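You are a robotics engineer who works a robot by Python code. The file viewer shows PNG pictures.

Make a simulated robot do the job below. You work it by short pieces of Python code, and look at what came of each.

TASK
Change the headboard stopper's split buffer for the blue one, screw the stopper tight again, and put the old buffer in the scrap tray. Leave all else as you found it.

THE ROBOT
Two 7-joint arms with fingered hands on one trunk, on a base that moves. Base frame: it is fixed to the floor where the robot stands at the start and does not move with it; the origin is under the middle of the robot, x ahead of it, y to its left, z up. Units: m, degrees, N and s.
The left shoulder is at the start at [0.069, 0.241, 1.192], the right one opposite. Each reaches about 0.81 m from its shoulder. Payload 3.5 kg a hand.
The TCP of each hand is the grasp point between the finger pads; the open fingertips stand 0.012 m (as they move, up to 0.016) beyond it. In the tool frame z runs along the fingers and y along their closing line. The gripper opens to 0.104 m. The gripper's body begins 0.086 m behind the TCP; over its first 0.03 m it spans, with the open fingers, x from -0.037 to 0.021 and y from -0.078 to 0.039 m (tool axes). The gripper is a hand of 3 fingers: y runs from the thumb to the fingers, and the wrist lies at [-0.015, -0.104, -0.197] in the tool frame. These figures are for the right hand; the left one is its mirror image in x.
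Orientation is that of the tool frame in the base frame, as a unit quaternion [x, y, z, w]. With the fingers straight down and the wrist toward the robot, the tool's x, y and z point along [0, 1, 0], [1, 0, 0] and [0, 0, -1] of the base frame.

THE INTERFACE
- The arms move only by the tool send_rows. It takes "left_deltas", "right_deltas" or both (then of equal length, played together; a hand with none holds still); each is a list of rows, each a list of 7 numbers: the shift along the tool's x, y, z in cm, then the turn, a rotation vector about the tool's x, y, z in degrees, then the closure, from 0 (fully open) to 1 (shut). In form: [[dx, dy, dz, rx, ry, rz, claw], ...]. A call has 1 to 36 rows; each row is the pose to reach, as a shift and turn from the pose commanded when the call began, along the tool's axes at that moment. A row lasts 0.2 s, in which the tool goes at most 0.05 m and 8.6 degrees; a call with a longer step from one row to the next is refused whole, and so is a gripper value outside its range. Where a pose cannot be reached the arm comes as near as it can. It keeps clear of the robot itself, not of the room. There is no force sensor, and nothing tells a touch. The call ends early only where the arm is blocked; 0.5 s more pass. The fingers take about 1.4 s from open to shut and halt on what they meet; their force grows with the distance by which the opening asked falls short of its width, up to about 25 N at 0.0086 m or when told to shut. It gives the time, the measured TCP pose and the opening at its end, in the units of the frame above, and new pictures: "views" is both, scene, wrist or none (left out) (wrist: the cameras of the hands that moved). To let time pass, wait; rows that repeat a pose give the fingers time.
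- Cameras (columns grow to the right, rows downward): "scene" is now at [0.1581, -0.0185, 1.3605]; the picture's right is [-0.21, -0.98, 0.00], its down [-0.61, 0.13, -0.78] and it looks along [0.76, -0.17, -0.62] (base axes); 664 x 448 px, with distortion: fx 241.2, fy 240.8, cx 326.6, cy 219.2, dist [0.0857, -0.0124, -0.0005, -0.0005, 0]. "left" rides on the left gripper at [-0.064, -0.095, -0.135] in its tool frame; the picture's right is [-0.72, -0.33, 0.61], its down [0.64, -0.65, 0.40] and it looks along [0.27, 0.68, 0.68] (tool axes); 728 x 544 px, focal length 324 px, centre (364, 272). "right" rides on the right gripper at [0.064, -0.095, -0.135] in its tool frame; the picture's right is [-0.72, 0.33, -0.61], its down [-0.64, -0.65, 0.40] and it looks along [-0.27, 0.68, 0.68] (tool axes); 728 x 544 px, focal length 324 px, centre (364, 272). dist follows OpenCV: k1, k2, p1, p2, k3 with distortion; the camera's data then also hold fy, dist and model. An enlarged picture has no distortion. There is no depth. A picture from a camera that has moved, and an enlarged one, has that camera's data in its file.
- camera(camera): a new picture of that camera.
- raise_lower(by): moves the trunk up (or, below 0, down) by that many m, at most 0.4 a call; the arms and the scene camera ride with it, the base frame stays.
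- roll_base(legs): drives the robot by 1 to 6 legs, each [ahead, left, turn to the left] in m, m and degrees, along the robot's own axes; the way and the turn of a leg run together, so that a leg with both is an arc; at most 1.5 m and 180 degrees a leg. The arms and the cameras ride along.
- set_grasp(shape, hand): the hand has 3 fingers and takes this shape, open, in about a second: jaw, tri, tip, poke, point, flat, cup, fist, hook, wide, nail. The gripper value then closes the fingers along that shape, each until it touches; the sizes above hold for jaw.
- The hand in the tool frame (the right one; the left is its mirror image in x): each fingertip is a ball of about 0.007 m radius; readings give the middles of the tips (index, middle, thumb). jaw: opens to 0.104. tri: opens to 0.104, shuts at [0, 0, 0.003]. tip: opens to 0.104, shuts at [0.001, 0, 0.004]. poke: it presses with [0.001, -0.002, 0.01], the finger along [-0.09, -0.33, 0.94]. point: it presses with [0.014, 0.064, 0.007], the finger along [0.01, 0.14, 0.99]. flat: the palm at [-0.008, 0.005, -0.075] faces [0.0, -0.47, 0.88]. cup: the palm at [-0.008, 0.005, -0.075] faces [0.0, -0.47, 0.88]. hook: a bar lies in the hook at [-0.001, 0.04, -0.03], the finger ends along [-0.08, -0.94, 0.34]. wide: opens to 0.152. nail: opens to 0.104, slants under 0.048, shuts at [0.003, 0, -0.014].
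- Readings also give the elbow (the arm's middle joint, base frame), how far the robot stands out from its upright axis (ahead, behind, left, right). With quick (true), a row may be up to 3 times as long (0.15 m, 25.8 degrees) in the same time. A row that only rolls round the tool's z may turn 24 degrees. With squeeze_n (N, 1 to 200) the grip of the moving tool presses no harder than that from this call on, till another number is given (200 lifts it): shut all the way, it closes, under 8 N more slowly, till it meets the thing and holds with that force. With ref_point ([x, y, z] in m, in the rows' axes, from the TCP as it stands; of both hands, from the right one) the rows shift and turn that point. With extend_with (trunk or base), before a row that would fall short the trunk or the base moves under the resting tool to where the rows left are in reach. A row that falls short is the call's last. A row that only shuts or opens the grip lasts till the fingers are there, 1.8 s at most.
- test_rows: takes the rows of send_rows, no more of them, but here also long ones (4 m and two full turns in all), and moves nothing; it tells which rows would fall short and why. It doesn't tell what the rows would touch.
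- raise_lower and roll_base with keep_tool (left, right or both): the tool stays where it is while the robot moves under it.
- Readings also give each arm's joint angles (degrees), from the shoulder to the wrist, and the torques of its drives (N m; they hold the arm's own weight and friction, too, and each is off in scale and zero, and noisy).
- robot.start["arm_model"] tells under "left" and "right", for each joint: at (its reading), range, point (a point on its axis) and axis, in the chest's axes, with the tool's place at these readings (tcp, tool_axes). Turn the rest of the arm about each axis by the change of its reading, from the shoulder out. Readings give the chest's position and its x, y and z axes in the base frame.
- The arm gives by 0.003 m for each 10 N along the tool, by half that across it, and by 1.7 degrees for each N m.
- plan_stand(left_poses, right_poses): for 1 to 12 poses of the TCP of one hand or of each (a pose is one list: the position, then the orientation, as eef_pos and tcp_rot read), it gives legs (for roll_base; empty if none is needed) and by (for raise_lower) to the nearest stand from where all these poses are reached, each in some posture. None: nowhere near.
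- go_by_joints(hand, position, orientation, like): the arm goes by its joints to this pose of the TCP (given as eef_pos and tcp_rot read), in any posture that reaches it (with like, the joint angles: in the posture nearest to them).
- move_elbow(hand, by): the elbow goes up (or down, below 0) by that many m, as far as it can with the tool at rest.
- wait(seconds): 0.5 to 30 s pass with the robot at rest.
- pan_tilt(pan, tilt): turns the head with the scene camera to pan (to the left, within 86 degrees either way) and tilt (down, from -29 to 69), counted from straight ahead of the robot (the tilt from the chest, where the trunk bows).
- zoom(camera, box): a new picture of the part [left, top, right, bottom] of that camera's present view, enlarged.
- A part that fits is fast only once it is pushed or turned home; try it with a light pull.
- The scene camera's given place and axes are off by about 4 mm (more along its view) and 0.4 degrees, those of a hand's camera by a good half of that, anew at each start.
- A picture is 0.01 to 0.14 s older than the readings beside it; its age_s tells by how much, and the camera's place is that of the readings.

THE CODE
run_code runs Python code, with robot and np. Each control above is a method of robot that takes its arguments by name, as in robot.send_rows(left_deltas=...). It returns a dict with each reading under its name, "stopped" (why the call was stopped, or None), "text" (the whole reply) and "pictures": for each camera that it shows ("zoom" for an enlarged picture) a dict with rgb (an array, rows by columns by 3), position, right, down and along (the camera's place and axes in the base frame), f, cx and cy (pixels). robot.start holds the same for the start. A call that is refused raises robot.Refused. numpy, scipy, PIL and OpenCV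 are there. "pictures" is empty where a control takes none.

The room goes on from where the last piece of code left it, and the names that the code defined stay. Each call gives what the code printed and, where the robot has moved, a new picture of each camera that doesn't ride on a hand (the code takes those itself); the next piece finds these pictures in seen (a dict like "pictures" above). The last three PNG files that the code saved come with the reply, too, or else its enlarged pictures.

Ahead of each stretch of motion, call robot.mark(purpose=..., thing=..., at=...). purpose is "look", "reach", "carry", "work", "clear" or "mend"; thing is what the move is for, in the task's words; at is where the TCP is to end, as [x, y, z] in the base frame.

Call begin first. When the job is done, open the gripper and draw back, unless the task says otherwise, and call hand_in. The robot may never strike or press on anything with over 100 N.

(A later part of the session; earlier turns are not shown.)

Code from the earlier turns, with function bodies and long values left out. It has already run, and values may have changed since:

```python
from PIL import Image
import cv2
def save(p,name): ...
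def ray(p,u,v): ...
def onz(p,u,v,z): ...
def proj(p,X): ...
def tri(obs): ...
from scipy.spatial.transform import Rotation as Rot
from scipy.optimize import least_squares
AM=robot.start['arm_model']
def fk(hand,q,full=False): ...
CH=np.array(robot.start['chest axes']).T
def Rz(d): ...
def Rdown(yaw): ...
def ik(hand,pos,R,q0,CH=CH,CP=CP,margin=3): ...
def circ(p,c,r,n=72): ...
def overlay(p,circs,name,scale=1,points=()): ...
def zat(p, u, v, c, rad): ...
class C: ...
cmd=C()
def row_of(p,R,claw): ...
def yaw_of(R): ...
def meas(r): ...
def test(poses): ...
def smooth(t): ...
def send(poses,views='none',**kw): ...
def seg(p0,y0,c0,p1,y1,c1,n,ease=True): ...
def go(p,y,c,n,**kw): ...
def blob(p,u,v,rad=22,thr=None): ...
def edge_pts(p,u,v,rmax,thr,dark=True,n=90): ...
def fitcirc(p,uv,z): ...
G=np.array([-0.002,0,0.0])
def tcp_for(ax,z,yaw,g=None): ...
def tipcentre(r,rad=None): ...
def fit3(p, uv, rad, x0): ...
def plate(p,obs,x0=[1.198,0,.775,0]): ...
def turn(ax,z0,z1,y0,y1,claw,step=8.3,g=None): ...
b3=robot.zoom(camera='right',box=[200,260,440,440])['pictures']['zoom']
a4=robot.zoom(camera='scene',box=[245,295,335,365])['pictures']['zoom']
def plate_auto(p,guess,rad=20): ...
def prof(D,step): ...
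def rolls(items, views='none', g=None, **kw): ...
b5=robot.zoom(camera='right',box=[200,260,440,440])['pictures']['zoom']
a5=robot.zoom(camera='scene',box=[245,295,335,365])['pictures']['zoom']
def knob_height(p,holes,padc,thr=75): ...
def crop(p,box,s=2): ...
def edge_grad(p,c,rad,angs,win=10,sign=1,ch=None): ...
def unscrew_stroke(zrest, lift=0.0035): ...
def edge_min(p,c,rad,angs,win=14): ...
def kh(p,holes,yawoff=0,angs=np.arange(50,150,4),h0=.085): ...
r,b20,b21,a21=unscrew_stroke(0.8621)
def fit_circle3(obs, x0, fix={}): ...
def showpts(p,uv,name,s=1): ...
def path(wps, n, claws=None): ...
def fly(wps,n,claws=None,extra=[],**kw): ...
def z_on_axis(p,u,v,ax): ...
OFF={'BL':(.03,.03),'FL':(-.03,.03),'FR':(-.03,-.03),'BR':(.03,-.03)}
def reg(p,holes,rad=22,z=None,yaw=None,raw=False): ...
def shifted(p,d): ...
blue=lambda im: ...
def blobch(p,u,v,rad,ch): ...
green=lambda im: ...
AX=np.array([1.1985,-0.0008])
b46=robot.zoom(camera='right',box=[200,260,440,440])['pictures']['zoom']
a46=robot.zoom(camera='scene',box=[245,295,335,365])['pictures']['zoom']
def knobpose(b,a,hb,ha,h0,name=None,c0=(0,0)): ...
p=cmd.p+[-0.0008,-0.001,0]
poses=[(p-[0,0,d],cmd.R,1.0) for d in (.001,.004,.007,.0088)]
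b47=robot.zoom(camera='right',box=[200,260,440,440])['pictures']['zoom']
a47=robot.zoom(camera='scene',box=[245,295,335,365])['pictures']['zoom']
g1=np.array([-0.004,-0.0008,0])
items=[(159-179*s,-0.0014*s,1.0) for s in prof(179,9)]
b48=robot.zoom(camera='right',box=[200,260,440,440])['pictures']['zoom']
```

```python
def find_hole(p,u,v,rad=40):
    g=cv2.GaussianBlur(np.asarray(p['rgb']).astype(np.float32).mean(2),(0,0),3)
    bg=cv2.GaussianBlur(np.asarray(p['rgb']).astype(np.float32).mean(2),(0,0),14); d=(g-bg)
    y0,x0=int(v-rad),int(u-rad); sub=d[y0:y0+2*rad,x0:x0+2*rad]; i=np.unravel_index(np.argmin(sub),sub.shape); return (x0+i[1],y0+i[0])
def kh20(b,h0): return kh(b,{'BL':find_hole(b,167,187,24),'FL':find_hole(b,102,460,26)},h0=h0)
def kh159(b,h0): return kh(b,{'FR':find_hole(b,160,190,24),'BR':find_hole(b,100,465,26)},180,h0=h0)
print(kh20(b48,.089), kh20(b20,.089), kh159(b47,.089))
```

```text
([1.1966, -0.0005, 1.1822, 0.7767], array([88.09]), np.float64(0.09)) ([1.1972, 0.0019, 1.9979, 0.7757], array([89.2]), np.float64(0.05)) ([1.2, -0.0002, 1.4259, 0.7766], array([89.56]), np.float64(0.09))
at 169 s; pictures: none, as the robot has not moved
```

```python
AX=np.array([1.1984,-0.0003])
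def zgrip(h,yaw): return 0.8607+(h-89.2)/1000+0.0008*(yaw+20)/179
def swing_back(h,y1=159,step=16):
    y0=cmd.yaw; p0=cmd.p.copy(); a0=p0+cmd.R@G
    robot.mark(purpose='reach',thing='stopper knob',at=list(tcp_for(AX,zgrip(h,y1),y1)))
    poses=[(p0,cmd.R,0.25)]
    for s in prof(y1-y0,step):
        k=min(1,s*4); ax=a0[:2]+(AX-a0[:2])*k; y=y0+(y1-y0)*s
        poses.append((tcp_for(ax,p0[2]+(zgrip(h,y1)-p0[2])*s,y),Rdown(y),0.25))
    r=send(poses,views='wrist'); cmd.yaw=y1
    return robot.zoom(camera='right',box=[200,260,440,440])['pictures']['zoom']
def screw(D,step=12,close=True):
    y0=cmd.yaw; dz=-(0.0015/360+0.0008/179)*D
    robot.mark(purpose='work',thing='stopper knob',at=list(tcp_for(AX,cmd.p[2]+dz,y0-D)))
    items=([(y0,0,1.0)] if close else [])+[(y0-D*s,dz*s,1.0) for s in prof(D,step)]
    r=rolls(items,views='wrist')
    return r,robot.zoom(camera='right',box=[200,260,440,440])['pictures']['zoom']
h=88.3
for i in range(2):
    bo=swing_back(h); print('open',kh159(bo,h/1000))
    r,bc=screw(179); h-=0.75; print('held',kh20(bc,h/1000),'expected',h)
save(bo,'bo.png'); save(bc,'bc.png')
```

```text
t 173.1 cmd [ 1.1977 -0.0022  0.8606] 159.0 | err mm [-0.6  0.6  0.7] rot [-0.04  0.25 -0.19] w 0.0787
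  tips [[0.0056, 0.0457, 0.0044], [-0.0113, 0.0461, 0.0034], [-0.0003, -0.047, 0.0025]] q [84.6, -4.8, -95.0, 39.5, 118.2, -93.5, -116.1] tau [14.21, -0.69, 3.27, 0.59, 0.42, -0.17, 0.06]
open ([1.2001, -0.0032, 1.3483, 0.7763], array([88.9]), np.float64(0.06))
t 178.1 cmd [1.1991 0.0016 0.8591] -20.0 | err mm [1.2 2.  2.2] rot [ 0.7  -0.21  0.05] w 0.0419
  tips [[0.0065, 0.0279, 0.0038], [-0.0113, 0.0297, 0.0042], [0.0002, -0.0326, 0.0025]] q [81.0, 5.8, -97.9, 97.7, 38.0, -98.0, 114.1] tau [9.11, -0.61, 3.75, 1.92, 0.4, -0.46, -0.03]
held ([1.1957, 0.0004, 0.8316, 0.7794], array([87.08]), np.float64(0.63)) expected 87.55
t 182.9 cmd [ 1.1977 -0.0022  0.8598] 159.0 | err mm [-0.5 -0.3 -0. ] rot [ 0.09  0.06 -0.03] w 0.0777
  tips [[0.0065, 0.0459, 0.0033], [-0.0111, 0.0463, 0.0034], [0.0003, -0.0468, 0.0031]] q [85.2, -4.9, -97.2, 39.2, 120.2, -92.7, -117.0] tau [13.5, -1.52, 3.36, 0.18, 0.43, -0.15, 0.1]
open ([1.1997, -0.0023, 1.2556, 0.7762], array([87.83]), np.float64(0.07))
t 188.2 cmd [1.1991 0.0016 0.8583] -20.0 | err mm [1.1 0.9 1.6] rot [ 0.04 -0.25  0.21] w 0.0421
  tips [[0.0068, 0.0293, 0.0047], [-0.011, 0.0296, 0.004], [0.0021, -0.032, 0.0034]] q [76.9, 6.0, -94.0, 97.4, 33.7, -100.8, 110.3] tau [9.96, -1.56, 4.37, 1.52, 0.12, -0.48, -0.02]
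held ([1.1962, 0.0009, 1.0551, 0.7772], array([86.69]), np.float64(0.15)) expected 86.8
at 188 s; pictures: scene, bo.png, bc.png
```

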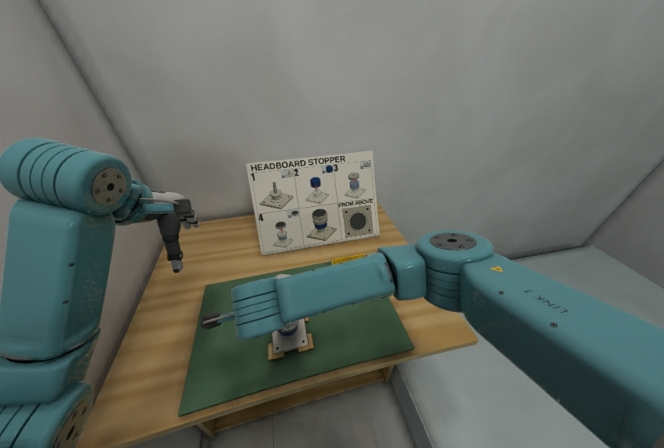

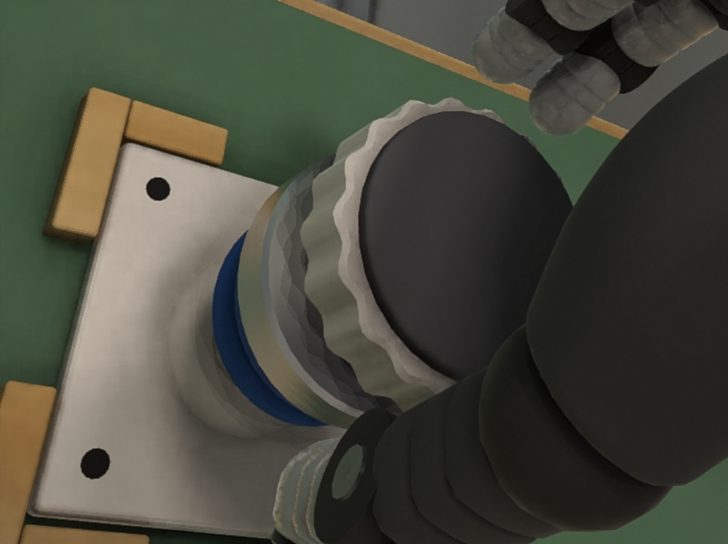

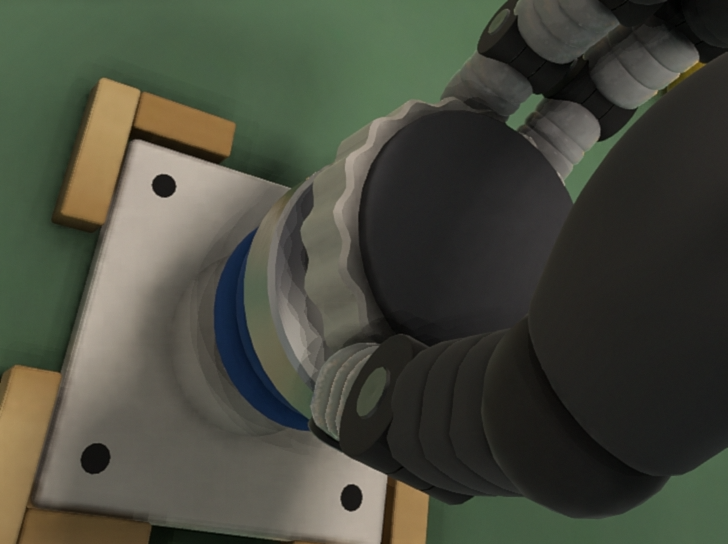

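```python
def screw(D,step=12,close=True):
    y0=cmd.yaw; dz=-(0.0015/360)*D
    robot.mark(purpose='work',thing='stopper knob',at=list(tcp_for(AX,cmd.p[2]+dz,y0-D)))
    items=([(y0,0,1.0)] if close else [])+[(y0-D*s,dz*s,1.0) for s in prof(D,step)]
    r=rolls(items,views='wrist')
    return r,robot.zoom(camera='right',box=[200,260,440,440])['pictures']['zoom']
h=86.8
for i in range(3):
    bo=swing_back(h); print('open',kh159(bo,h/1000))
    r,bc=screw(179); h-=0.75; print('held',kh20(bc,h/1000),'expected',h)
save(bo,'bo.png'); save(bc,'bc.png')
```

```text
t 192.7 cmd [ 1.1977 -0.0022  0.8591] 159.0 | err mm [-0.6  0.4  0.5] rot [-0.04  0.25  0.22] w 0.079
  tips [[0.006, 0.0452, 0.0036], [-0.0126, 0.0448, 0.0038], [0.0003, -0.0467, 0.0032]] q [84.3, -5.2, -94.8, 38.6, 117.6, -93.9, -116.8] tau [13.9, -1.1, 2.94, 0.59, 0.38, -0.17, 0.07]
open ([1.2006, -0.0004, 1.1913, 0.7769], array([87.55]), np.float64(0.05))
t 198.1 cmd [1.1991 0.0016 0.8584] -20.0 | err mm [1.9 0.5 0.6] rot [ 0.17 -0.44  0.05] w 0.0418
  tips [[0.0071, 0.0278, 0.0046], [-0.0107, 0.0293, 0.0043], [0.0012, -0.0323, 0.0027]] q [80.3, 5.8, -97.6, 97.5, 37.2, -98.5, 113.5] tau [9.66, -1.98, 4.82, 1.54, 0.16, -0.01, -0.02]
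held ([1.1963, -0.0002, 0.5311, 0.7774], array([84.89]), np.float64(0.33)) expected 86.05
t 202.6 cmd [ 1.1977 -0.0022  0.8584] 159.0 | err mm [ 0.6 -0.3  1.1] rot [0.38 0.26 0.06] w 0.0796
  tips [[0.0058, 0.0451, 0.0043], [-0.0106, 0.0476, 0.004], [0.0004, -0.048, 0.0026]] q [84.7, -5.0, -95.8, 38.7, 119.0, -93.4, -117.1] tau [14.18, -0.66, 3.28, 0.68, 0.42, -0.2, 0.07]
open ([1.1995, -0.0022, 1.4747, 0.7748], array([86.38]), np.float64(0.09))
t 207.6 cmd [1.1991 0.0016 0.8576] -20.0 | err mm [ 1.8 -0.9  1.2] rot [-0.03 -0.16  0.21] w 0.0429
  tips [[0.0064, 0.029, 0.0046], [-0.0118, 0.0289, 0.0041], [0.0, -0.0326, 0.0029]] q [76.1, 6.2, -93.1, 97.6, 33.0, -101.2, 109.4] tau [9.5, -2.35, 4.63, 1.73, 0.09, -0.12, 0.01]
held ([1.1985, -0.0007, 0.692, 0.7775], array([84.97]), np.float64(0.2)) expected 85.3
t 212.2 cmd [ 1.1977 -0.0022  0.8576] 159.0 | err mm [-0.8 -0.6  1.1] rot [0.06 0.32 0.06] w 0.0786
  tips [[0.0061, 0.0457, 0.0042], [-0.0116, 0.046, 0.0044], [-0.0005, -0.0474, 0.0025]] q [83.8, -5.0, -93.7, 38.8, 116.7, -94.0, -116.7] tau [14.32, -0.7, 3.23, 0.55, 0.4, -0.19, 0.06]
open ([1.2003, -0.0013, 1.4536, 0.776], array([86.29]), np.float64(0.06))
t 217.3 cmd [1.1991 0.0016 0.8569] -20.0 | err mm [ 0.2 -1.7  0.9] rot [ 0.1  -0.35 -0.04] w 0.0421
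  tips [[0.0059, 0.0281, 0.0035], [-0.0116, 0.0303, 0.0039], [0.0015, -0.0317, 0.003]] q [79.7, 5.9, -97.3, 97.7, 36.6, -99.0, 113.3] tau [11.11, -2.39, 5.1, 1.91, -0.16, -0.11, 0.04]
held ([1.1969, -0.0022, 1.0723, 0.7775], array([83.53]), np.float64(0.3)) expected 84.55
at 217 s; pictures: scene, bo.png, bc.png
```

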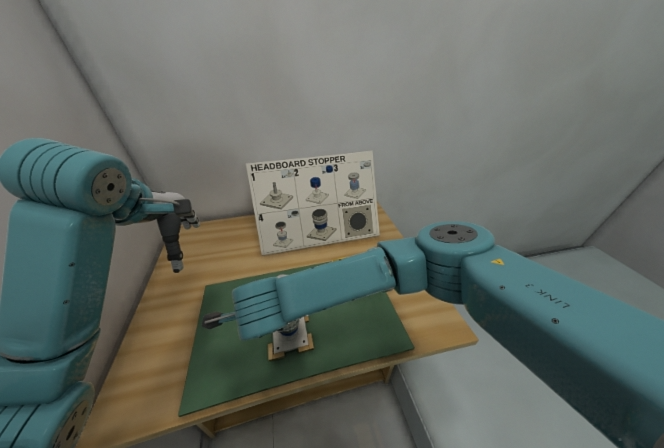

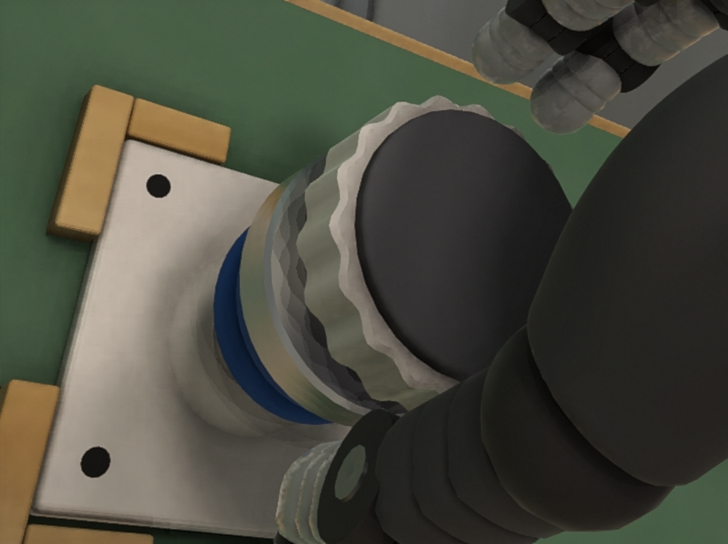

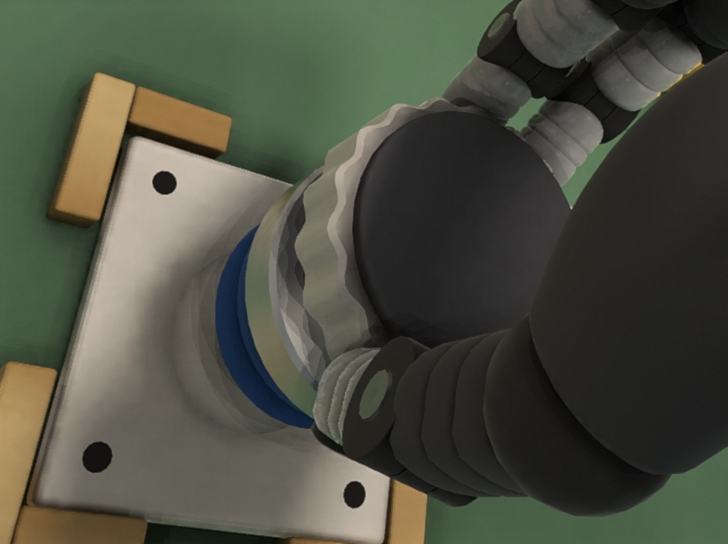

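```python
h=84.9
bo=swing_back(h); print('open',kh159(bo,h/1000))
r,bc=screw(179); h-=0.75; print('held',kh20(bc,h/1000),'expected',h)
save(bo,'bo.png'); save(bc,'bc.png')
```

```text
t 221.9 cmd [ 1.1977 -0.0022  0.8572] 159.0 | err mm [-2.   0.9  0.3] rot [ 0.19  0.13 -0.1 ] w 0.0774
  tips [[0.0061, 0.0463, 0.0038], [-0.0115, 0.0457, 0.0036], [-0.0004, -0.0471, 0.0035]] q [84.7, -4.8, -95.6, 39.4, 118.7, -93.2, -116.6] tau [13.4, -1.8, 3.8, 0.22, 0.59, -0.31, 0.02]
open ([1.1997, -0.0025, 1.5563, 0.7765], array([84.31]), np.float64(0.07))
t 226.8 cmd [1.1991 0.0016 0.8565] -20.0 | err mm [ 1.7 -0.6 -0.1] rot [ 0.26 -0.38  0.3 ] w 0.0425
  tips [[0.0067, 0.0277, 0.004], [-0.0118, 0.0292, 0.0039], [-0.0004, -0.0329, 0.0033]] q [75.9, 6.4, -93.3, 97.5, 32.7, -100.7, 109.5] tau [9.85, -2.45, 5.04, 2.09, 0.0, 0.03, 0.05]
held ([1.1967, -0.0012, 0.3544, 0.7767], array([82.66]), np.float64(0.38)) expected 84.15
at 227 s; pictures: scene, bo.png, bc.png
```

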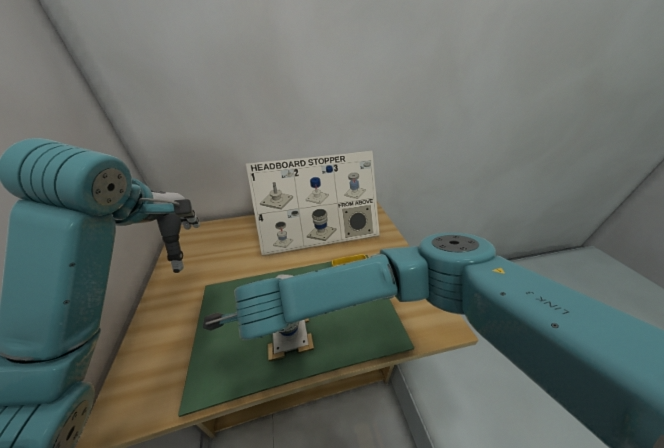

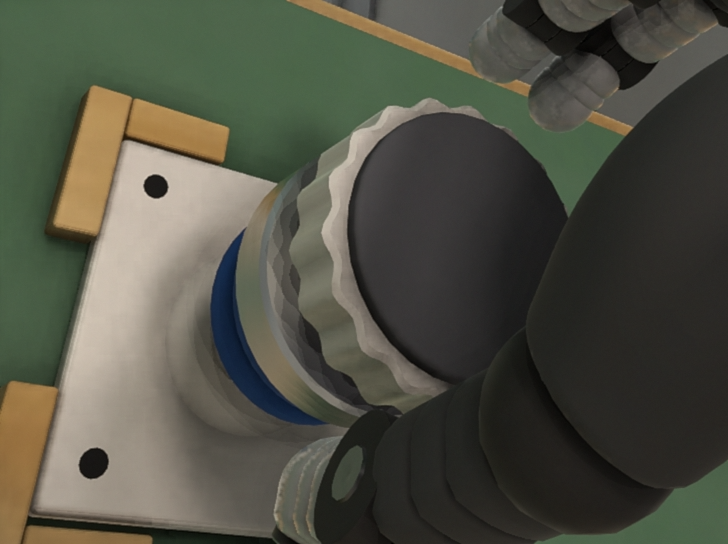

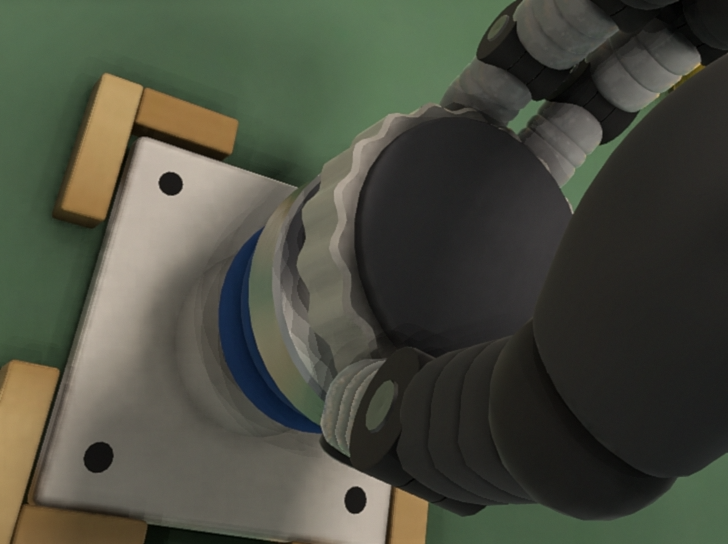

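```python
h=84.2
bo=swing_back(h); print('open',kh159(bo,h/1000))
def twist(r):
    # torque about the vertical from the three wrist drives
    q=r['right_joint angles']; m=AM['right']; R=np.eye(3); ax=[]
    for i in range(7):
        a=np.array(m['axis'][i]); ax.append(R@a); R=R@Rot.from_rotvec(a/np.linalg.norm(a)*np.radians(q[i]-m['at'][i])).as_matrix()
    return [round(float((CH@a)[2]),2) for a in ax[4:]],r['right_joint torques'][4:]
pics=[bo]
r,bc=screw(60,10); pics.append(bc); print(twist(r))
for i in range(3):
    p_,R_=meas(r); lag=Rot.from_matrix(R_@cmd.R.T).as_rotvec(degrees=True)[2]
    if abs(r['right_joint torques'][6])>0.25 or lag>0.7: print('tightening'); break
    r,bc=screw(39.67,10,close=False); pics.append(bc); print(twist(r))
Image.fromarray(np.hstack([crop(p,(280,70,520,400),1) for p in pics])).save('c1.png'); save(bc,'bc.png')
```

```text
t 231.2 cmd [ 1.1977 -0.0022  0.8565] 159.0 | err mm [-0.4 -0.3  2. ] rot [-0.04  0.25 -0.03] w 0.0799
  tips [[0.0061, 0.0463, 0.0042], [-0.0121, 0.047, 0.0039], [-0.0009, -0.0479, 0.0026]] q [83.8, -5.1, -93.8, 38.6, 116.7, -94.0, -116.6] tau [14.17, -0.9, 3.03, 0.14, 0.42, -0.31, 0.04]
open ([1.2001, -0.0009, 2.905, 0.7762], array([84.63]), np.float64(0.09))
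t 234.5 cmd [ 1.1964e+00 -6.0000e-04  8.5620e-01] 99.0 | err mm [0.5 0.4 1. ] rot [ 0.12 -0.11 -0.05] w 0.0426
  tips [[0.0071, 0.0289, 0.0035], [-0.0111, 0.0302, 0.0043], [-0.0006, -0.0319, 0.0029]] q [86.9, 20.3, -100.6, 82.7, 109.4, -46.2, -48.9] tau [13.13, -0.26, 5.56, 0.89, 0.42, 0.05, 0.13]
([-0.27, -0.45, -0.8], [0.42, 0.05, 0.13])
t 236.1 cmd [1.1967e+00 7.0000e-04 8.5610e-01] 59.3 | err mm [ 1.5 -0.8 -0.2] rot [ 0.19 -0.17  0.07] w 0.0426
  tips [[0.0071, 0.0289, 0.0035], [-0.0115, 0.0304, 0.004], [0.0009, -0.0323, 0.0036]] q [93.7, 23.1, -111.6, 101.1, 59.0, -34.8, 35.6] tau [10.75, -0.18, 4.74, 0.78, 0.13, -0.02, 0.11]
([-0.37, 0.35, -0.8], [0.13, -0.02, 0.11])
t 237.8 cmd [1.1977 0.0016 0.8559] 19.7 | err mm [ 1.4 -0.2  0.5] rot [ 0.22 -0.29  0.13] w 0.0424
  tips [[0.0071, 0.0289, 0.0035], [-0.0115, 0.0304, 0.004], [0.0009, -0.0323, 0.0036]] q [84.8, 18.3, -102.6, 107.0, 35.0, -69.6, 83.1] tau [10.39, -0.87, 4.95, 1.45, 0.02, 0.03, 0.02]
([-0.21, 0.6, -0.8], [0.02, 0.03, 0.02])
t 239.3 cmd [1.1991 0.0016 0.8558] -20.0 | err mm [0.2 0.1 0.8] rot [-0.28 -0.2   0.06] w 0.0424
  tips [[0.0071, 0.0289, 0.0035], [-0.0109, 0.0304, 0.0037], [0.0009, -0.0323, 0.0036]] q [79.3, 5.5, -97.1, 97.1, 36.3, -99.1, 112.7] tau [10.14, -1.14, 4.85, 1.37, 0.06, -0.31, 0.0]
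([-0.11, 0.56, -0.8], [0.06, -0.31, 0.0])
at 239 s; pictures: scene, c1.png, bc.png
```

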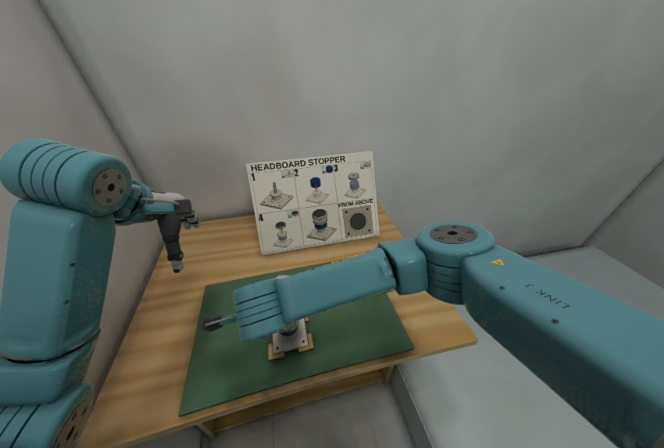

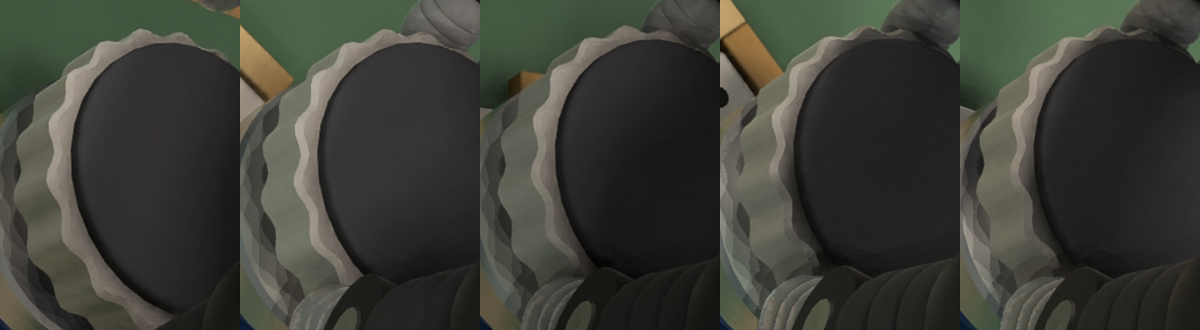

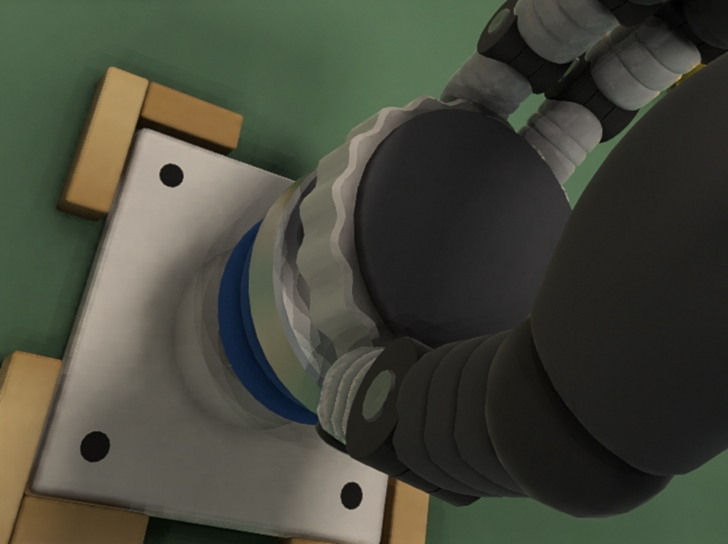

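```python
print('held',kh20(bc,.083))
h=83.5
bo=swing_back(h); print('open',kh159(bo,h/1000))
pics=[bo]
r,bc=screw(35,8); pics.append(bc); print(twist(r))
for i in range(4):
    p_,R_=meas(r); lag=Rot.from_matrix(R_@cmd.R.T).as_rotvec(degrees=True)[2]
    if abs(r['right_joint torques'][6]-0.05)>0.17 or lag>0.6: print('tightening'); break
    r,bc=screw(36,8,close=False); pics.append(bc); print(twist(r))
Image.fromarray(np.hstack([crop(p,(280,70,520,400),1) for p in pics])).save('c1.png'); save(bc,'bc.png')
```

```text
held ([1.1965, -0.0003, -0.6047, 0.7758], array([82.49]), np.float64(0.13))
t 243.8 cmd [ 1.1977 -0.0022  0.8558] 159.0 | err mm [-0.7 -0.2  0.6] rot [0.12 0.22 0.06] w 0.0794
  tips [[0.0059, 0.0463, 0.0044], [-0.0107, 0.0458, 0.0038], [0.0005, -0.047, 0.0031]] q [84.4, -5.1, -96.3, 38.6, 119.1, -93.0, -117.2] tau [13.39, -1.12, 3.71, -0.07, 0.53, -0.35, 0.0]
open ([1.1995, -0.0014, 1.1727, 0.7765], array([83.03]), np.float64(0.07))
t 247.3 cmd [ 1.1967 -0.0014  0.8557] 124.0 | err mm [-1.4 -2.3  0. ] rot [-0.22 -0.07  0.19] w 0.0422
  tips [[0.0054, 0.0276, 0.0039], [-0.0124, 0.0283, 0.0038], [-0.001, -0.0329, 0.0029]] q [84.4, 12.1, -95.5, 66.5, 118.4, -66.8, -80.2] tau [13.46, 0.99, 5.15, -0.21, 0.16, -0.09, 0.08]
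([-0.22, -0.59, -0.8], [0.16, -0.09, 0.08])
t 249.0 cmd [ 1.1964e+00 -2.0000e-04  8.5550e-01] 88.0 | err mm [-1.7  0.8  1.1] rot [0.35 0.11 0.74] w 0.0414
  tips [[0.007, 0.0283, 0.0039], [-0.0109, 0.0306, 0.0042], [-0.0038, -0.0325, 0.0036]] q [90.8, 21.8, -106.7, 88.4, 104.3, -36.9, -32.8] tau [13.29, 2.0, 5.51, -0.75, -0.02, 0.31, 0.18]
([-0.33, -0.33, -0.8], [-0.02, 0.31, 0.18])
tightening
at 249 s; pictures: scene, c1.png, bc.png
```

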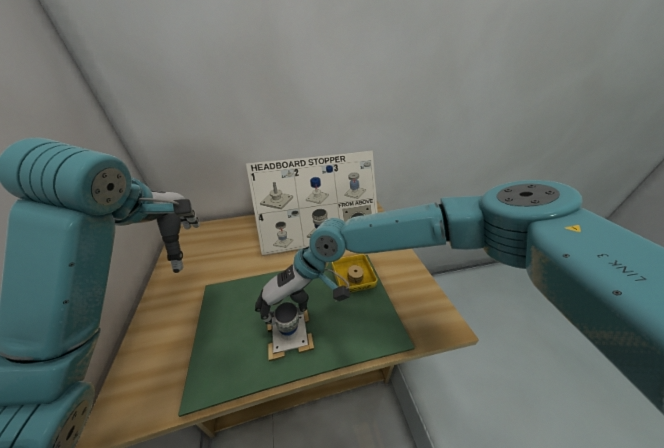

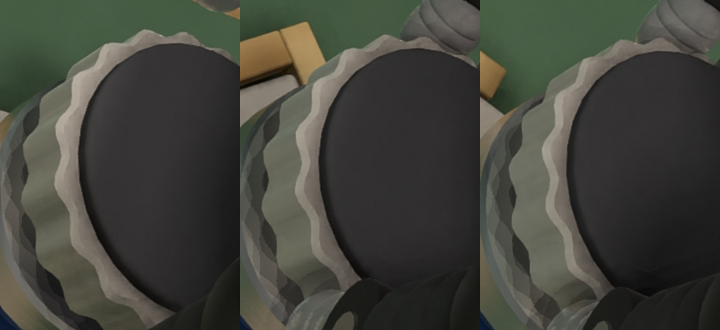

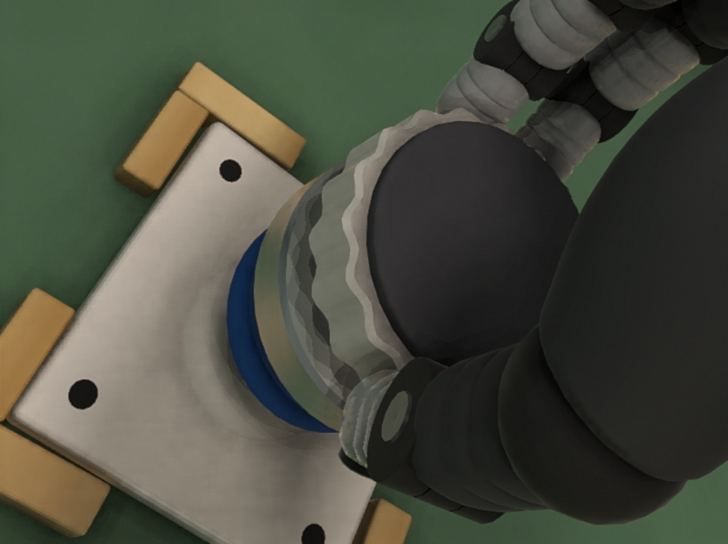

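```python
def flute_phase(p,c,angs,name=None):
    # radial position of the rim's top outer edge against angle -> phase of the flutes
    g=cv2.GaussianBlur(np.asarray(p['rgb']).astype(np.float32).mean(2),(0,0),0.8)
    rr=np.linspace(0.0255,0.0295,30); U=np.array([[proj(p,np.array(c)+x*np.array([np.cos(t),np.sin(t),0])) for x in rr] for t in np.radians(angs)],np.float32)
    v=cv2.remap(g,U[...,0].copy(),U[...,1].copy(),cv2.INTER_LINEAR).mean(1); v=v-np.polyval(np.polyfit(angs,v,2),angs)
    best=[(abs(np.sum(v*np.exp(1j*n*np.radians(angs)))),n) for n in range(14,30)]; 
    return max(best)[1],{n:round(float(np.degrees(np.angle(np.sum(v*np.exp(1j*n*np.radians(angs))))/n)%(360/n)),1) for n in (18,20)}
a50=robot.zoom(camera='scene',box=[255,297,320,357])['pictures']['zoom']; save(a50,'a50.png'); b50=bc
r,b51=screw(20,6,close=False); print(twist(r))
a51=robot.zoom(camera='scene',box=[255,297,320,357])['pictures']['zoom']; save(a51,'a51.png'); save(b51,'b51.png')
```

```text
t 250.6 cmd [1.1965e+00 4.0000e-04 8.5540e-01] 68.0 | err mm [-0.9  1.3  1.4] rot [ 0.45 -0.09  1.02] w 0.0409
  tips [[0.007, 0.0283, 0.0039], [-0.0102, 0.0311, 0.0038], [-0.0038, -0.0325, 0.0036]] q [98.7, 21.2, -117.9, 98.1, 74.9, -25.9, 17.5] tau [11.86, 0.87, 4.31, -0.7, 0.45, -0.05, 0.49]
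([-0.46, 0.18, -0.79], [0.45, -0.05, 0.49])
at 251 s; pictures: scene, a50.png, a51.png, b51.png
```

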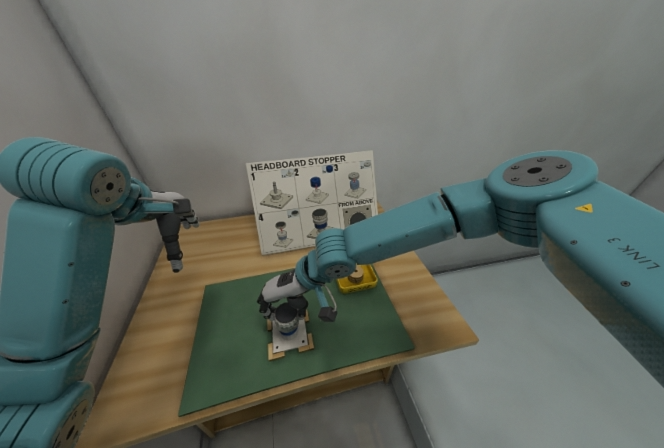

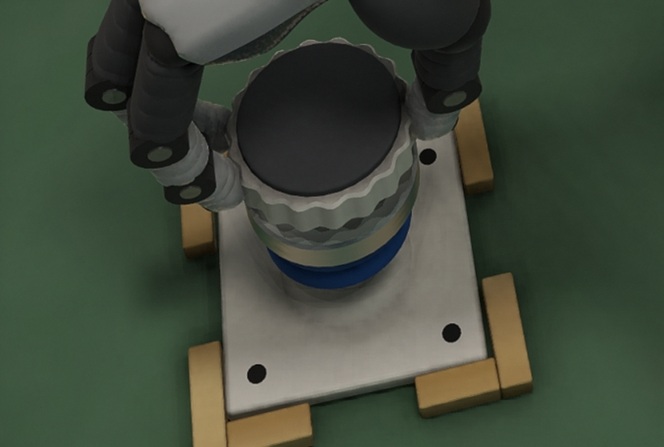

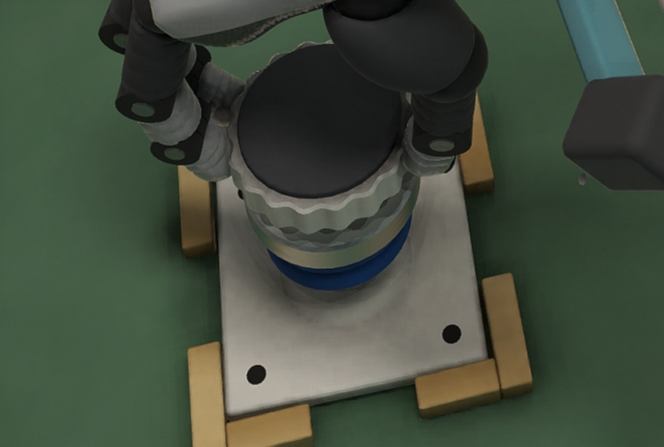

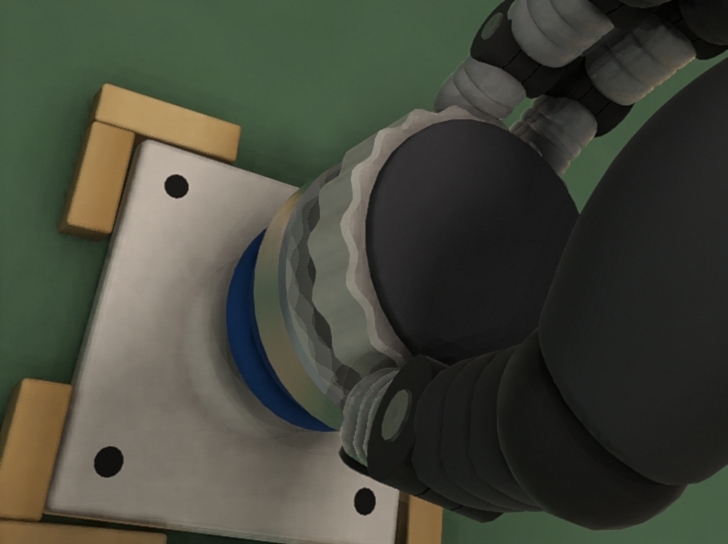

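```python
r,b52=screw(9,4,close=False); print(twist(r))
a52=robot.zoom(camera='scene',box=[255,297,320,357])['pictures']['zoom']; save(a52,'a52.png')
Image.fromarray(np.vstack([crop(p,(220,160,430,260),3) for p in (a50,a51,a52)])).save('c1.png')
Image.fromarray(np.hstack([crop(p,(290,90,470,390),2) for p in (b50,b51,b52)])).save('c2.png')
```

```text
t 252.1 cmd [1.1967e+00 7.0000e-04 8.5540e-01] 59.0 | err mm [-2.   1.6  3.8] rot [0.64 0.18 0.15] w 0.0255
  tips [[0.0049, 0.0048, -0.0003], [-0.0104, 0.0151, 0.0016], [0.0102, -0.0052, -0.0032]] q [95.6, 22.6, -113.6, 101.8, 58.7, -33.3, 38.2] tau [11.9, 2.01, 2.8, -2.44, -0.9, -0.7, -0.32]
([-0.4, 0.37, -0.79], [-0.9, -0.7, -0.32])
at 253 s; pictures: scene, a52.png, c1.png, c2.png
```

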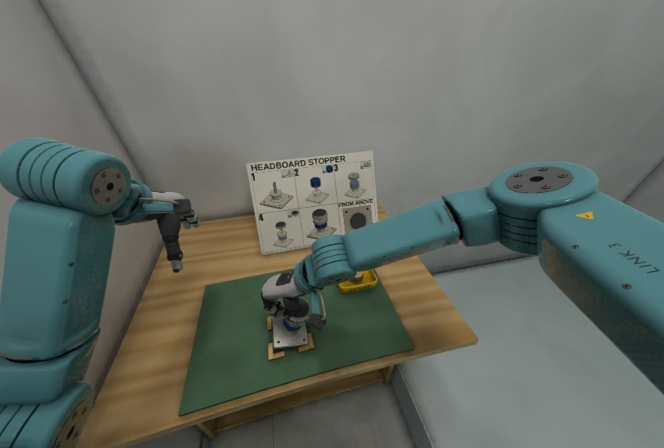

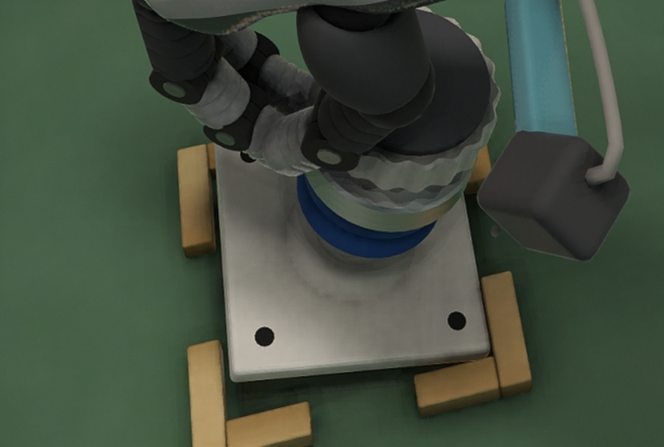

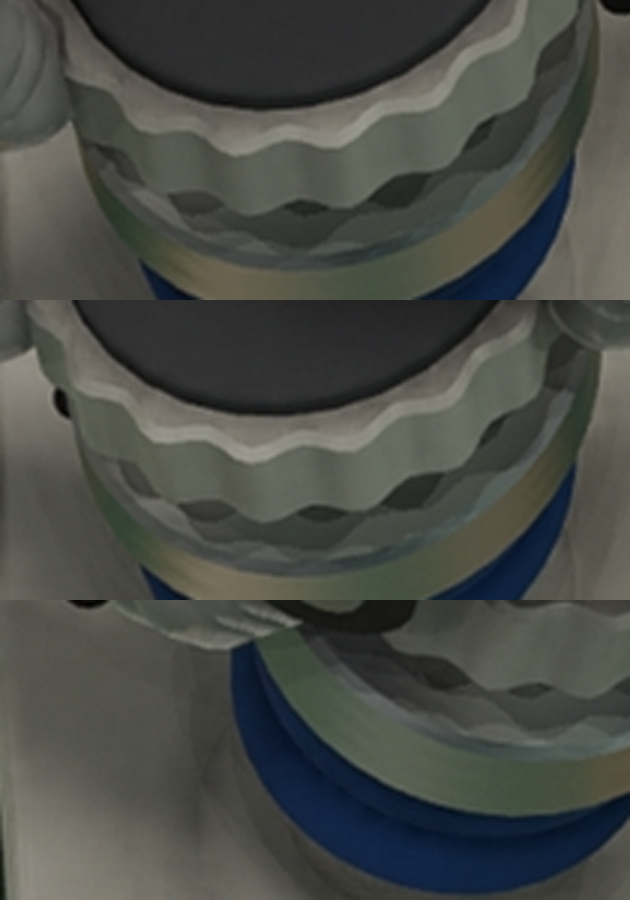

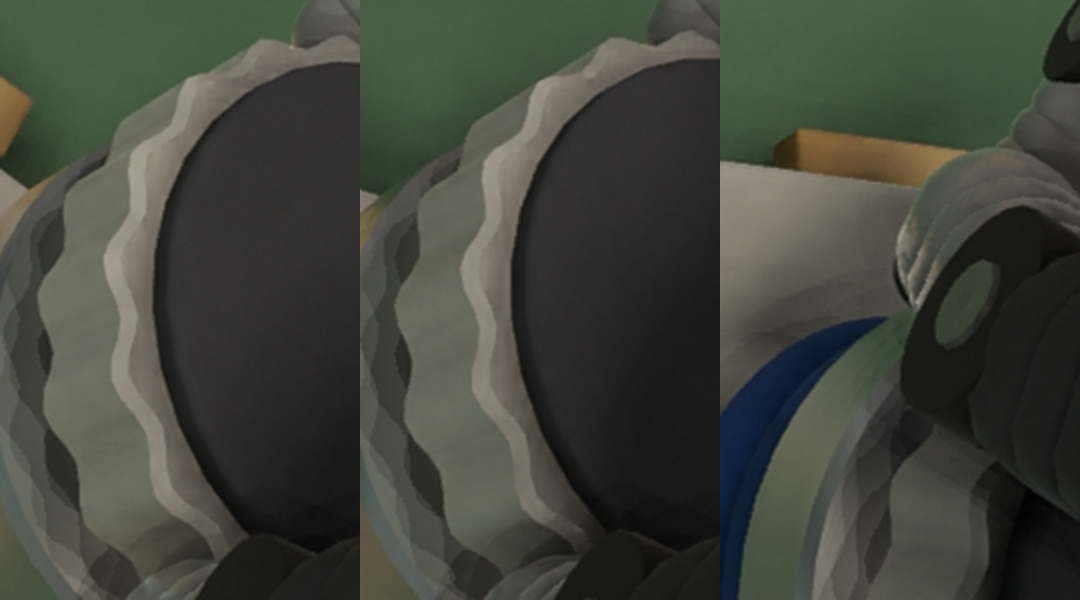

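```python
Wm=robot.camera(camera='right')['pictures']['right']; save(Wm,'Wm.png')
bm=robot.zoom(camera='right',box=[170,230,470,490])['pictures']['zoom']; save(bm,'bm.png')
rr=robot.zoom(camera='scene',box=[245,275,345,370]); am=rr['pictures']['zoom']; save(am,'am.png'); print(rr['text'])
Lm=robot.camera(camera='left')['pictures']['left']; print(proj(Lm,[1.2,-0.02,.85]))
```

```text
4.88 times; it has an f, cx and cy of its own
[837.09989489 346.76575765]
at 253 s; pictures: Wm.png, bm.png, am.png
```

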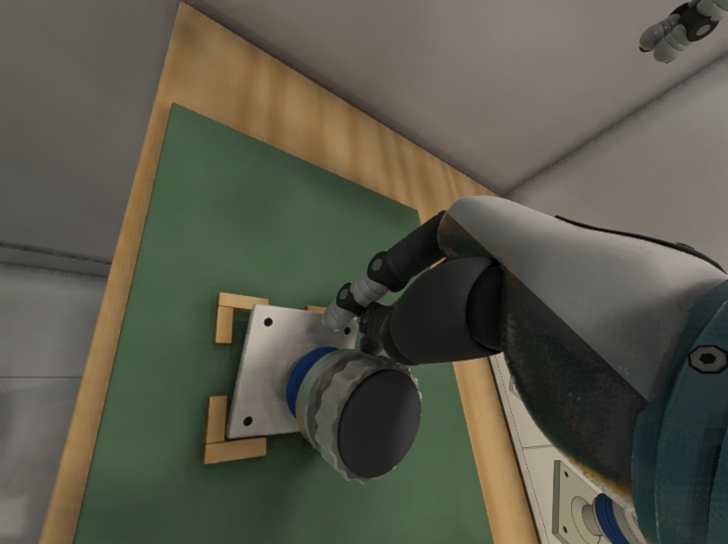

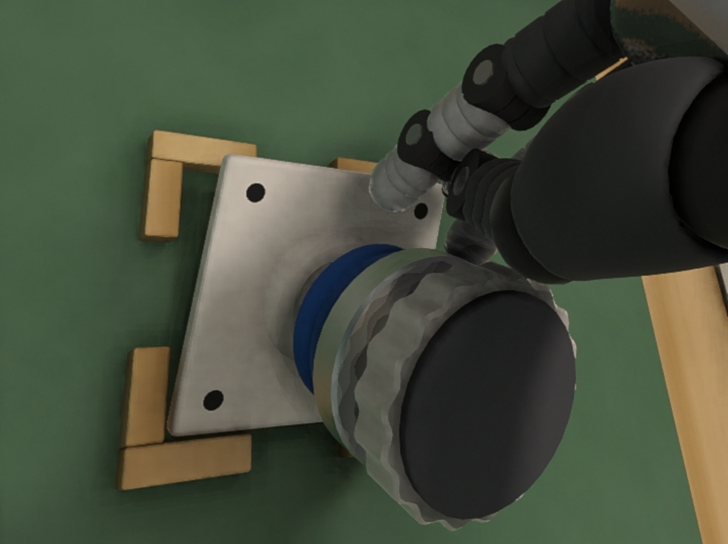

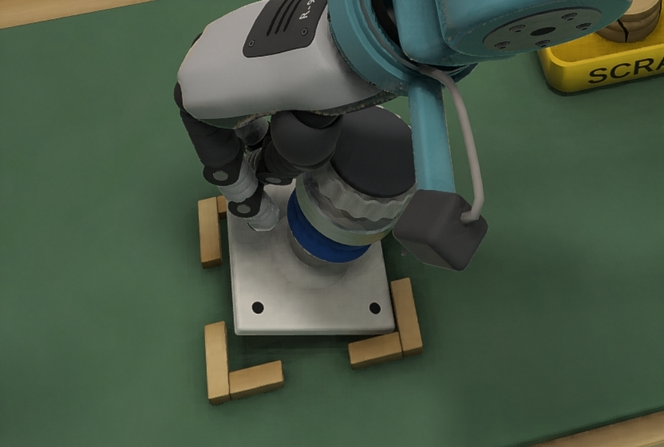

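```python
ob={'FL':blob(bm,255,192,16),'FR':blob(bm,213,400,18),'BL':blob(bm,420,211,13)}; oa={'FL':blob(am,258,307,10),'FR':blob(am,375,308,10)}
# cameras in a common frame: scene as reference; hand camera shifted by its offset seen at yaw 68
q51,x51,_=reg(b51,{'FL':(176,186),'FR':(108,461),'BR':(365,501)},19); qa51,xa51,_=reg(a51,{'FL':(256,374),'FR':(452,333)},15,z=0.7732); print(x51,xa51)
amq=shifted(am,x51[:3]-xa51[:3])
def f(x):
    R=Rot.from_rotvec(x[3:6]).as_matrix(); o=[]
    bq=shifted(bm,x[6:9])
    for k,uv in ob.items(): o+=list(proj(bq,x[:3]+R@np.array([*OFF[k],0]))-uv)
    for k,uv in oa.items(): o+=list(proj(amq,x[:3]+R@np.array([*OFF[k],0]))-uv)
    o+=list((proj(bq,x[:3]+R@np.array([0,0,.0835]))-np.array([490,400]))*0.2)
    return np.r_[o,x[6:9]/0.001]
s=least_squares(f,[1.2,-.005,.79,.2,.2,0,0,0,0],x_scale=[.001]*3+[.02]*3+[.001]*3); print(s.x.round(4),np.abs(s.fun).round(1))
Rp=Rot.from_rotvec(s.x[3:6]).as_matrix(); cp=s.x[:3]
print('rotvec deg',np.degrees(s.x[3:6]).round(1),'axis',Rp[:,2].round(3),'tilt',np.degrees(np.arccos(Rp[2,2])))
for k,v in OFF.items(): print(k,'bottom corner',(cp+Rp@np.array([v[0]*4/3,v[1]*4/3,-.006])).round(4),' was',(x51[:3]+Rz(x51[3])@np.array([v[0]*4/3,v[1]*4/3,-.006])).round(4))
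print('knob rim centre',(cp+Rp@np.array([0,0,.076])).round(4))
p_,R_=meas(r); print('tcp',p_,[ (p_+R_@np.array(t)).round(4) for t in r['right_fingertips']])
r2=robot.zoom(camera='right',box=[290,270,430,400]); save(r2['pictures']['zoom'],'bm2.png')
r2=robot.zoom(camera='scene',box=[265,285,320,330]); save(r2['pictures']['zoom'],'am2.png')
```

```text
[ 1.1975 -0.0031  0.7755 -0.2788] [ 1.1982 -0.0043  0.7732 -0.4966]
[ 1.1986e+00 -7.7000e-03  7.9340e-01  4.5670e-01 -4.6000e-03  1.6500e-02
 -9.0000e-04 -6.0000e-04 -5.0000e-04] [0.4 0.1 0.1 0.2 0.1 0.2 0.2 0.  0.2 0.4 0.5 0.1 0.9 0.6 0.5]
rotvec deg [26.2 -0.3  0.9] axis [-0.001 -0.441  0.897] tilt 26.169786727079796
BL bottom corner [1.2379 0.0315 0.8059]  was [1.2377 0.0367 0.7695]
FL bottom corner [1.1579 0.0303 0.8053]  was [1.1577 0.0371 0.7695]
FR bottom corner [ 1.1593 -0.0415  0.77  ]  was [ 1.1573 -0.0429  0.7695]
BR bottom corner [ 1.2393 -0.0403  0.7707]  was [ 1.2373 -0.0433  0.7695]
knob rim centre [ 1.1985 -0.0412  0.8616]
tcp [1.1947 0.0023 0.8592] [array([1.193 , 0.0089, 0.8596]), array([1.2114, 0.0099, 0.8576]), array([1.1833, 0.003 , 0.8624])]
at 253 s; pictures: bm2.png, am2.png
```

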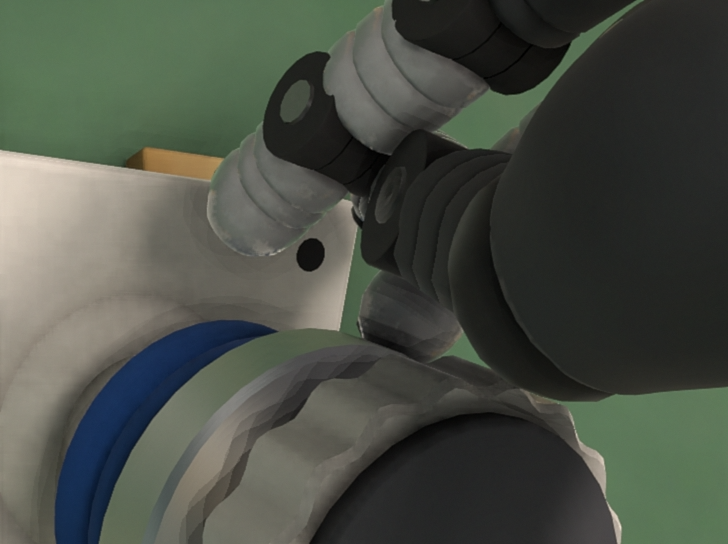

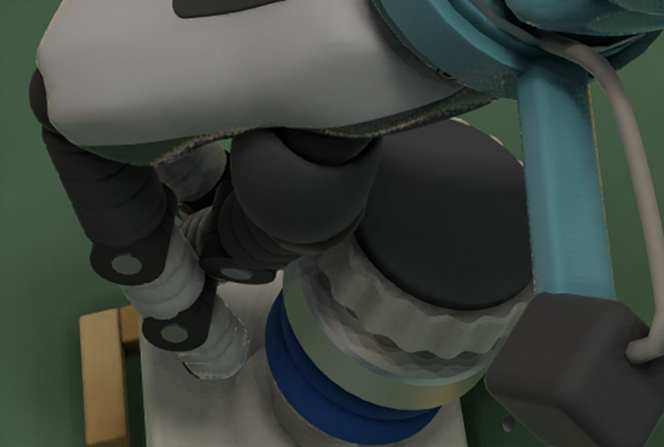

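```python
robot.mark(purpose='mend',thing='headboard stopper',at=list(cmd.p))
r=robot.wait(seconds=0.5); print(r['text'])
p_,R_=meas(r); T=[(p_+R_@np.array(t)) for t in r['right_fingertips']]
print('err',((p_-cmd.p)*1000).round(1))
for t in T:
    l=Rp.T@(t-cp); print(t.round(4),'r',np.hypot(*l[:2]).round(4),'z',l[2].round(4))
bm3=robot.zoom(camera='right',box=[170,230,470,490])['pictures']['zoom']; save(bm3,'bm3.png')
print(np.abs(np.asarray(bm3['rgb']).astype(float)-np.asarray(bm['rgb']).astype(float)).mean(), blob(bm3,255,192,16), ob['FL'])
```

```text
time: 253.9
left_eef_pos: [1.284, 0.1634, 1.0302]
left_tcp_rot: [0.707, 0.707, 0.0, 0.0]
left_grip_width: 0.1035
left_shape: jaw
left_fingertips: [[-0.0058, 0.0578, 0.003], [0.0114, 0.0594, 0.0045], [0.0008, -0.0593, 0.0018]]
left_joint angles: [54.7, 10.4, -18.2, 109.1, 14.2, -114.7, 22.7]
left_joint torques: [12.03, -0.2, 2.69, 2.82, -0.25, 0.63, 0.14]
left_elbow: [1.0374, 0.272, 1.0069]
right_eef_pos: [1.1967, 0.0001, 0.8555]
right_tcp_rot: [0.266, 0.964, 0.001, -0.001]
right_grip_width: 0.0
right_shape: jaw
right_fingertips: [[0.0098, 0.005, 0.0042], [-0.0143, 0.0069, 0.0024], [-0.0022, 0.0175, -0.007]]
right_joint angles: [95.4, 22.6, -113.7, 101.5, 58.7, -33.6, 38.0]
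right_joint torques: [12.47, 0.03, 5.77, 0.19, -0.12, 0.31, 0.01]
right_elbow: [1.0865, -0.3429, 1.1673]
trunk travel left (down, up): [-0.289, 0.465]
robot x, y, heading: [0.7331, -0.0111, -0.1]
stands out: [0.628, 0.24, 0.347, 0.399]
chest position: [0.7801, -0.0124, 1.194]
chest axes: [[0.9906, 0.0, -0.137], [-0.0001, 1.0, -0.0001], [0.137, 0.0001, 0.9906]]
head pan, tilt: [-12.3, 38.6]
err [ 0.  -0.6  0.1]
[1.1908 0.0094 0.8513] r 0.0416 z 0.0445
[ 1.2125 -0.0013  0.8531] r 0.0349 z 0.0508
[1.2076 0.014  0.8625] r 0.0507 z 0.0525
7.022398021708684 (np.float64(254.17375886524823), np.float64(192.55673758865248)) (np.float64(255.1387900355872), np.float64(192.30249110320284))
at 254 s; pictures: scene, bm3.png
```

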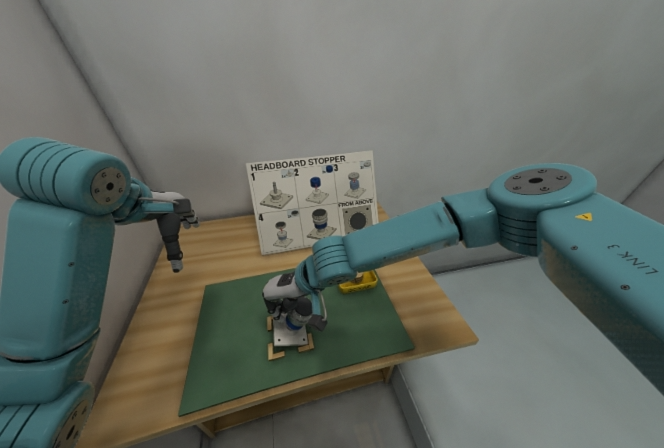

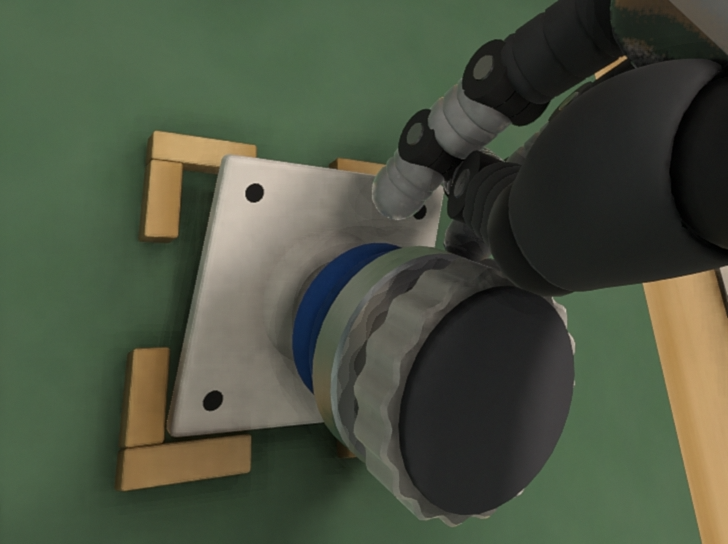

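```python
pt=cmd.p+[-0.003,0.036,-0.011]
robot.mark(purpose='mend',thing='headboard stopper',at=list(pt))
r=send(seg(cmd.p,59,1.0,pt,59,1.0,14),views='wrist')
bm4=robot.zoom(camera='right',box=[130,270,430,530])['pictures']['zoom']; save(bm4,'bm4.png')
am4=robot.zoom(camera='scene',box=[245,285,335,365])['pictures']['zoom']; save(am4,'am4.png')
```

```text
t 257.1 cmd [1.1937 0.0367 0.8444] 59.0 | err mm [-0.3  0.1  0.2] rot [0.14 0.08 0.15] w 0.0
  tips [[0.0044, -0.0065, 0.0003], [-0.0108, 0.0009, 0.0006], [-0.0021, 0.0189, -0.0078]] q [93.1, 16.0, -113.1, 96.6, 56.5, -34.5, 41.3] tau [11.96, -0.09, 5.69, 0.12, -0.11, 0.43, -0.01]
at 257 s; pictures: scene, bm4.png, am4.png
```

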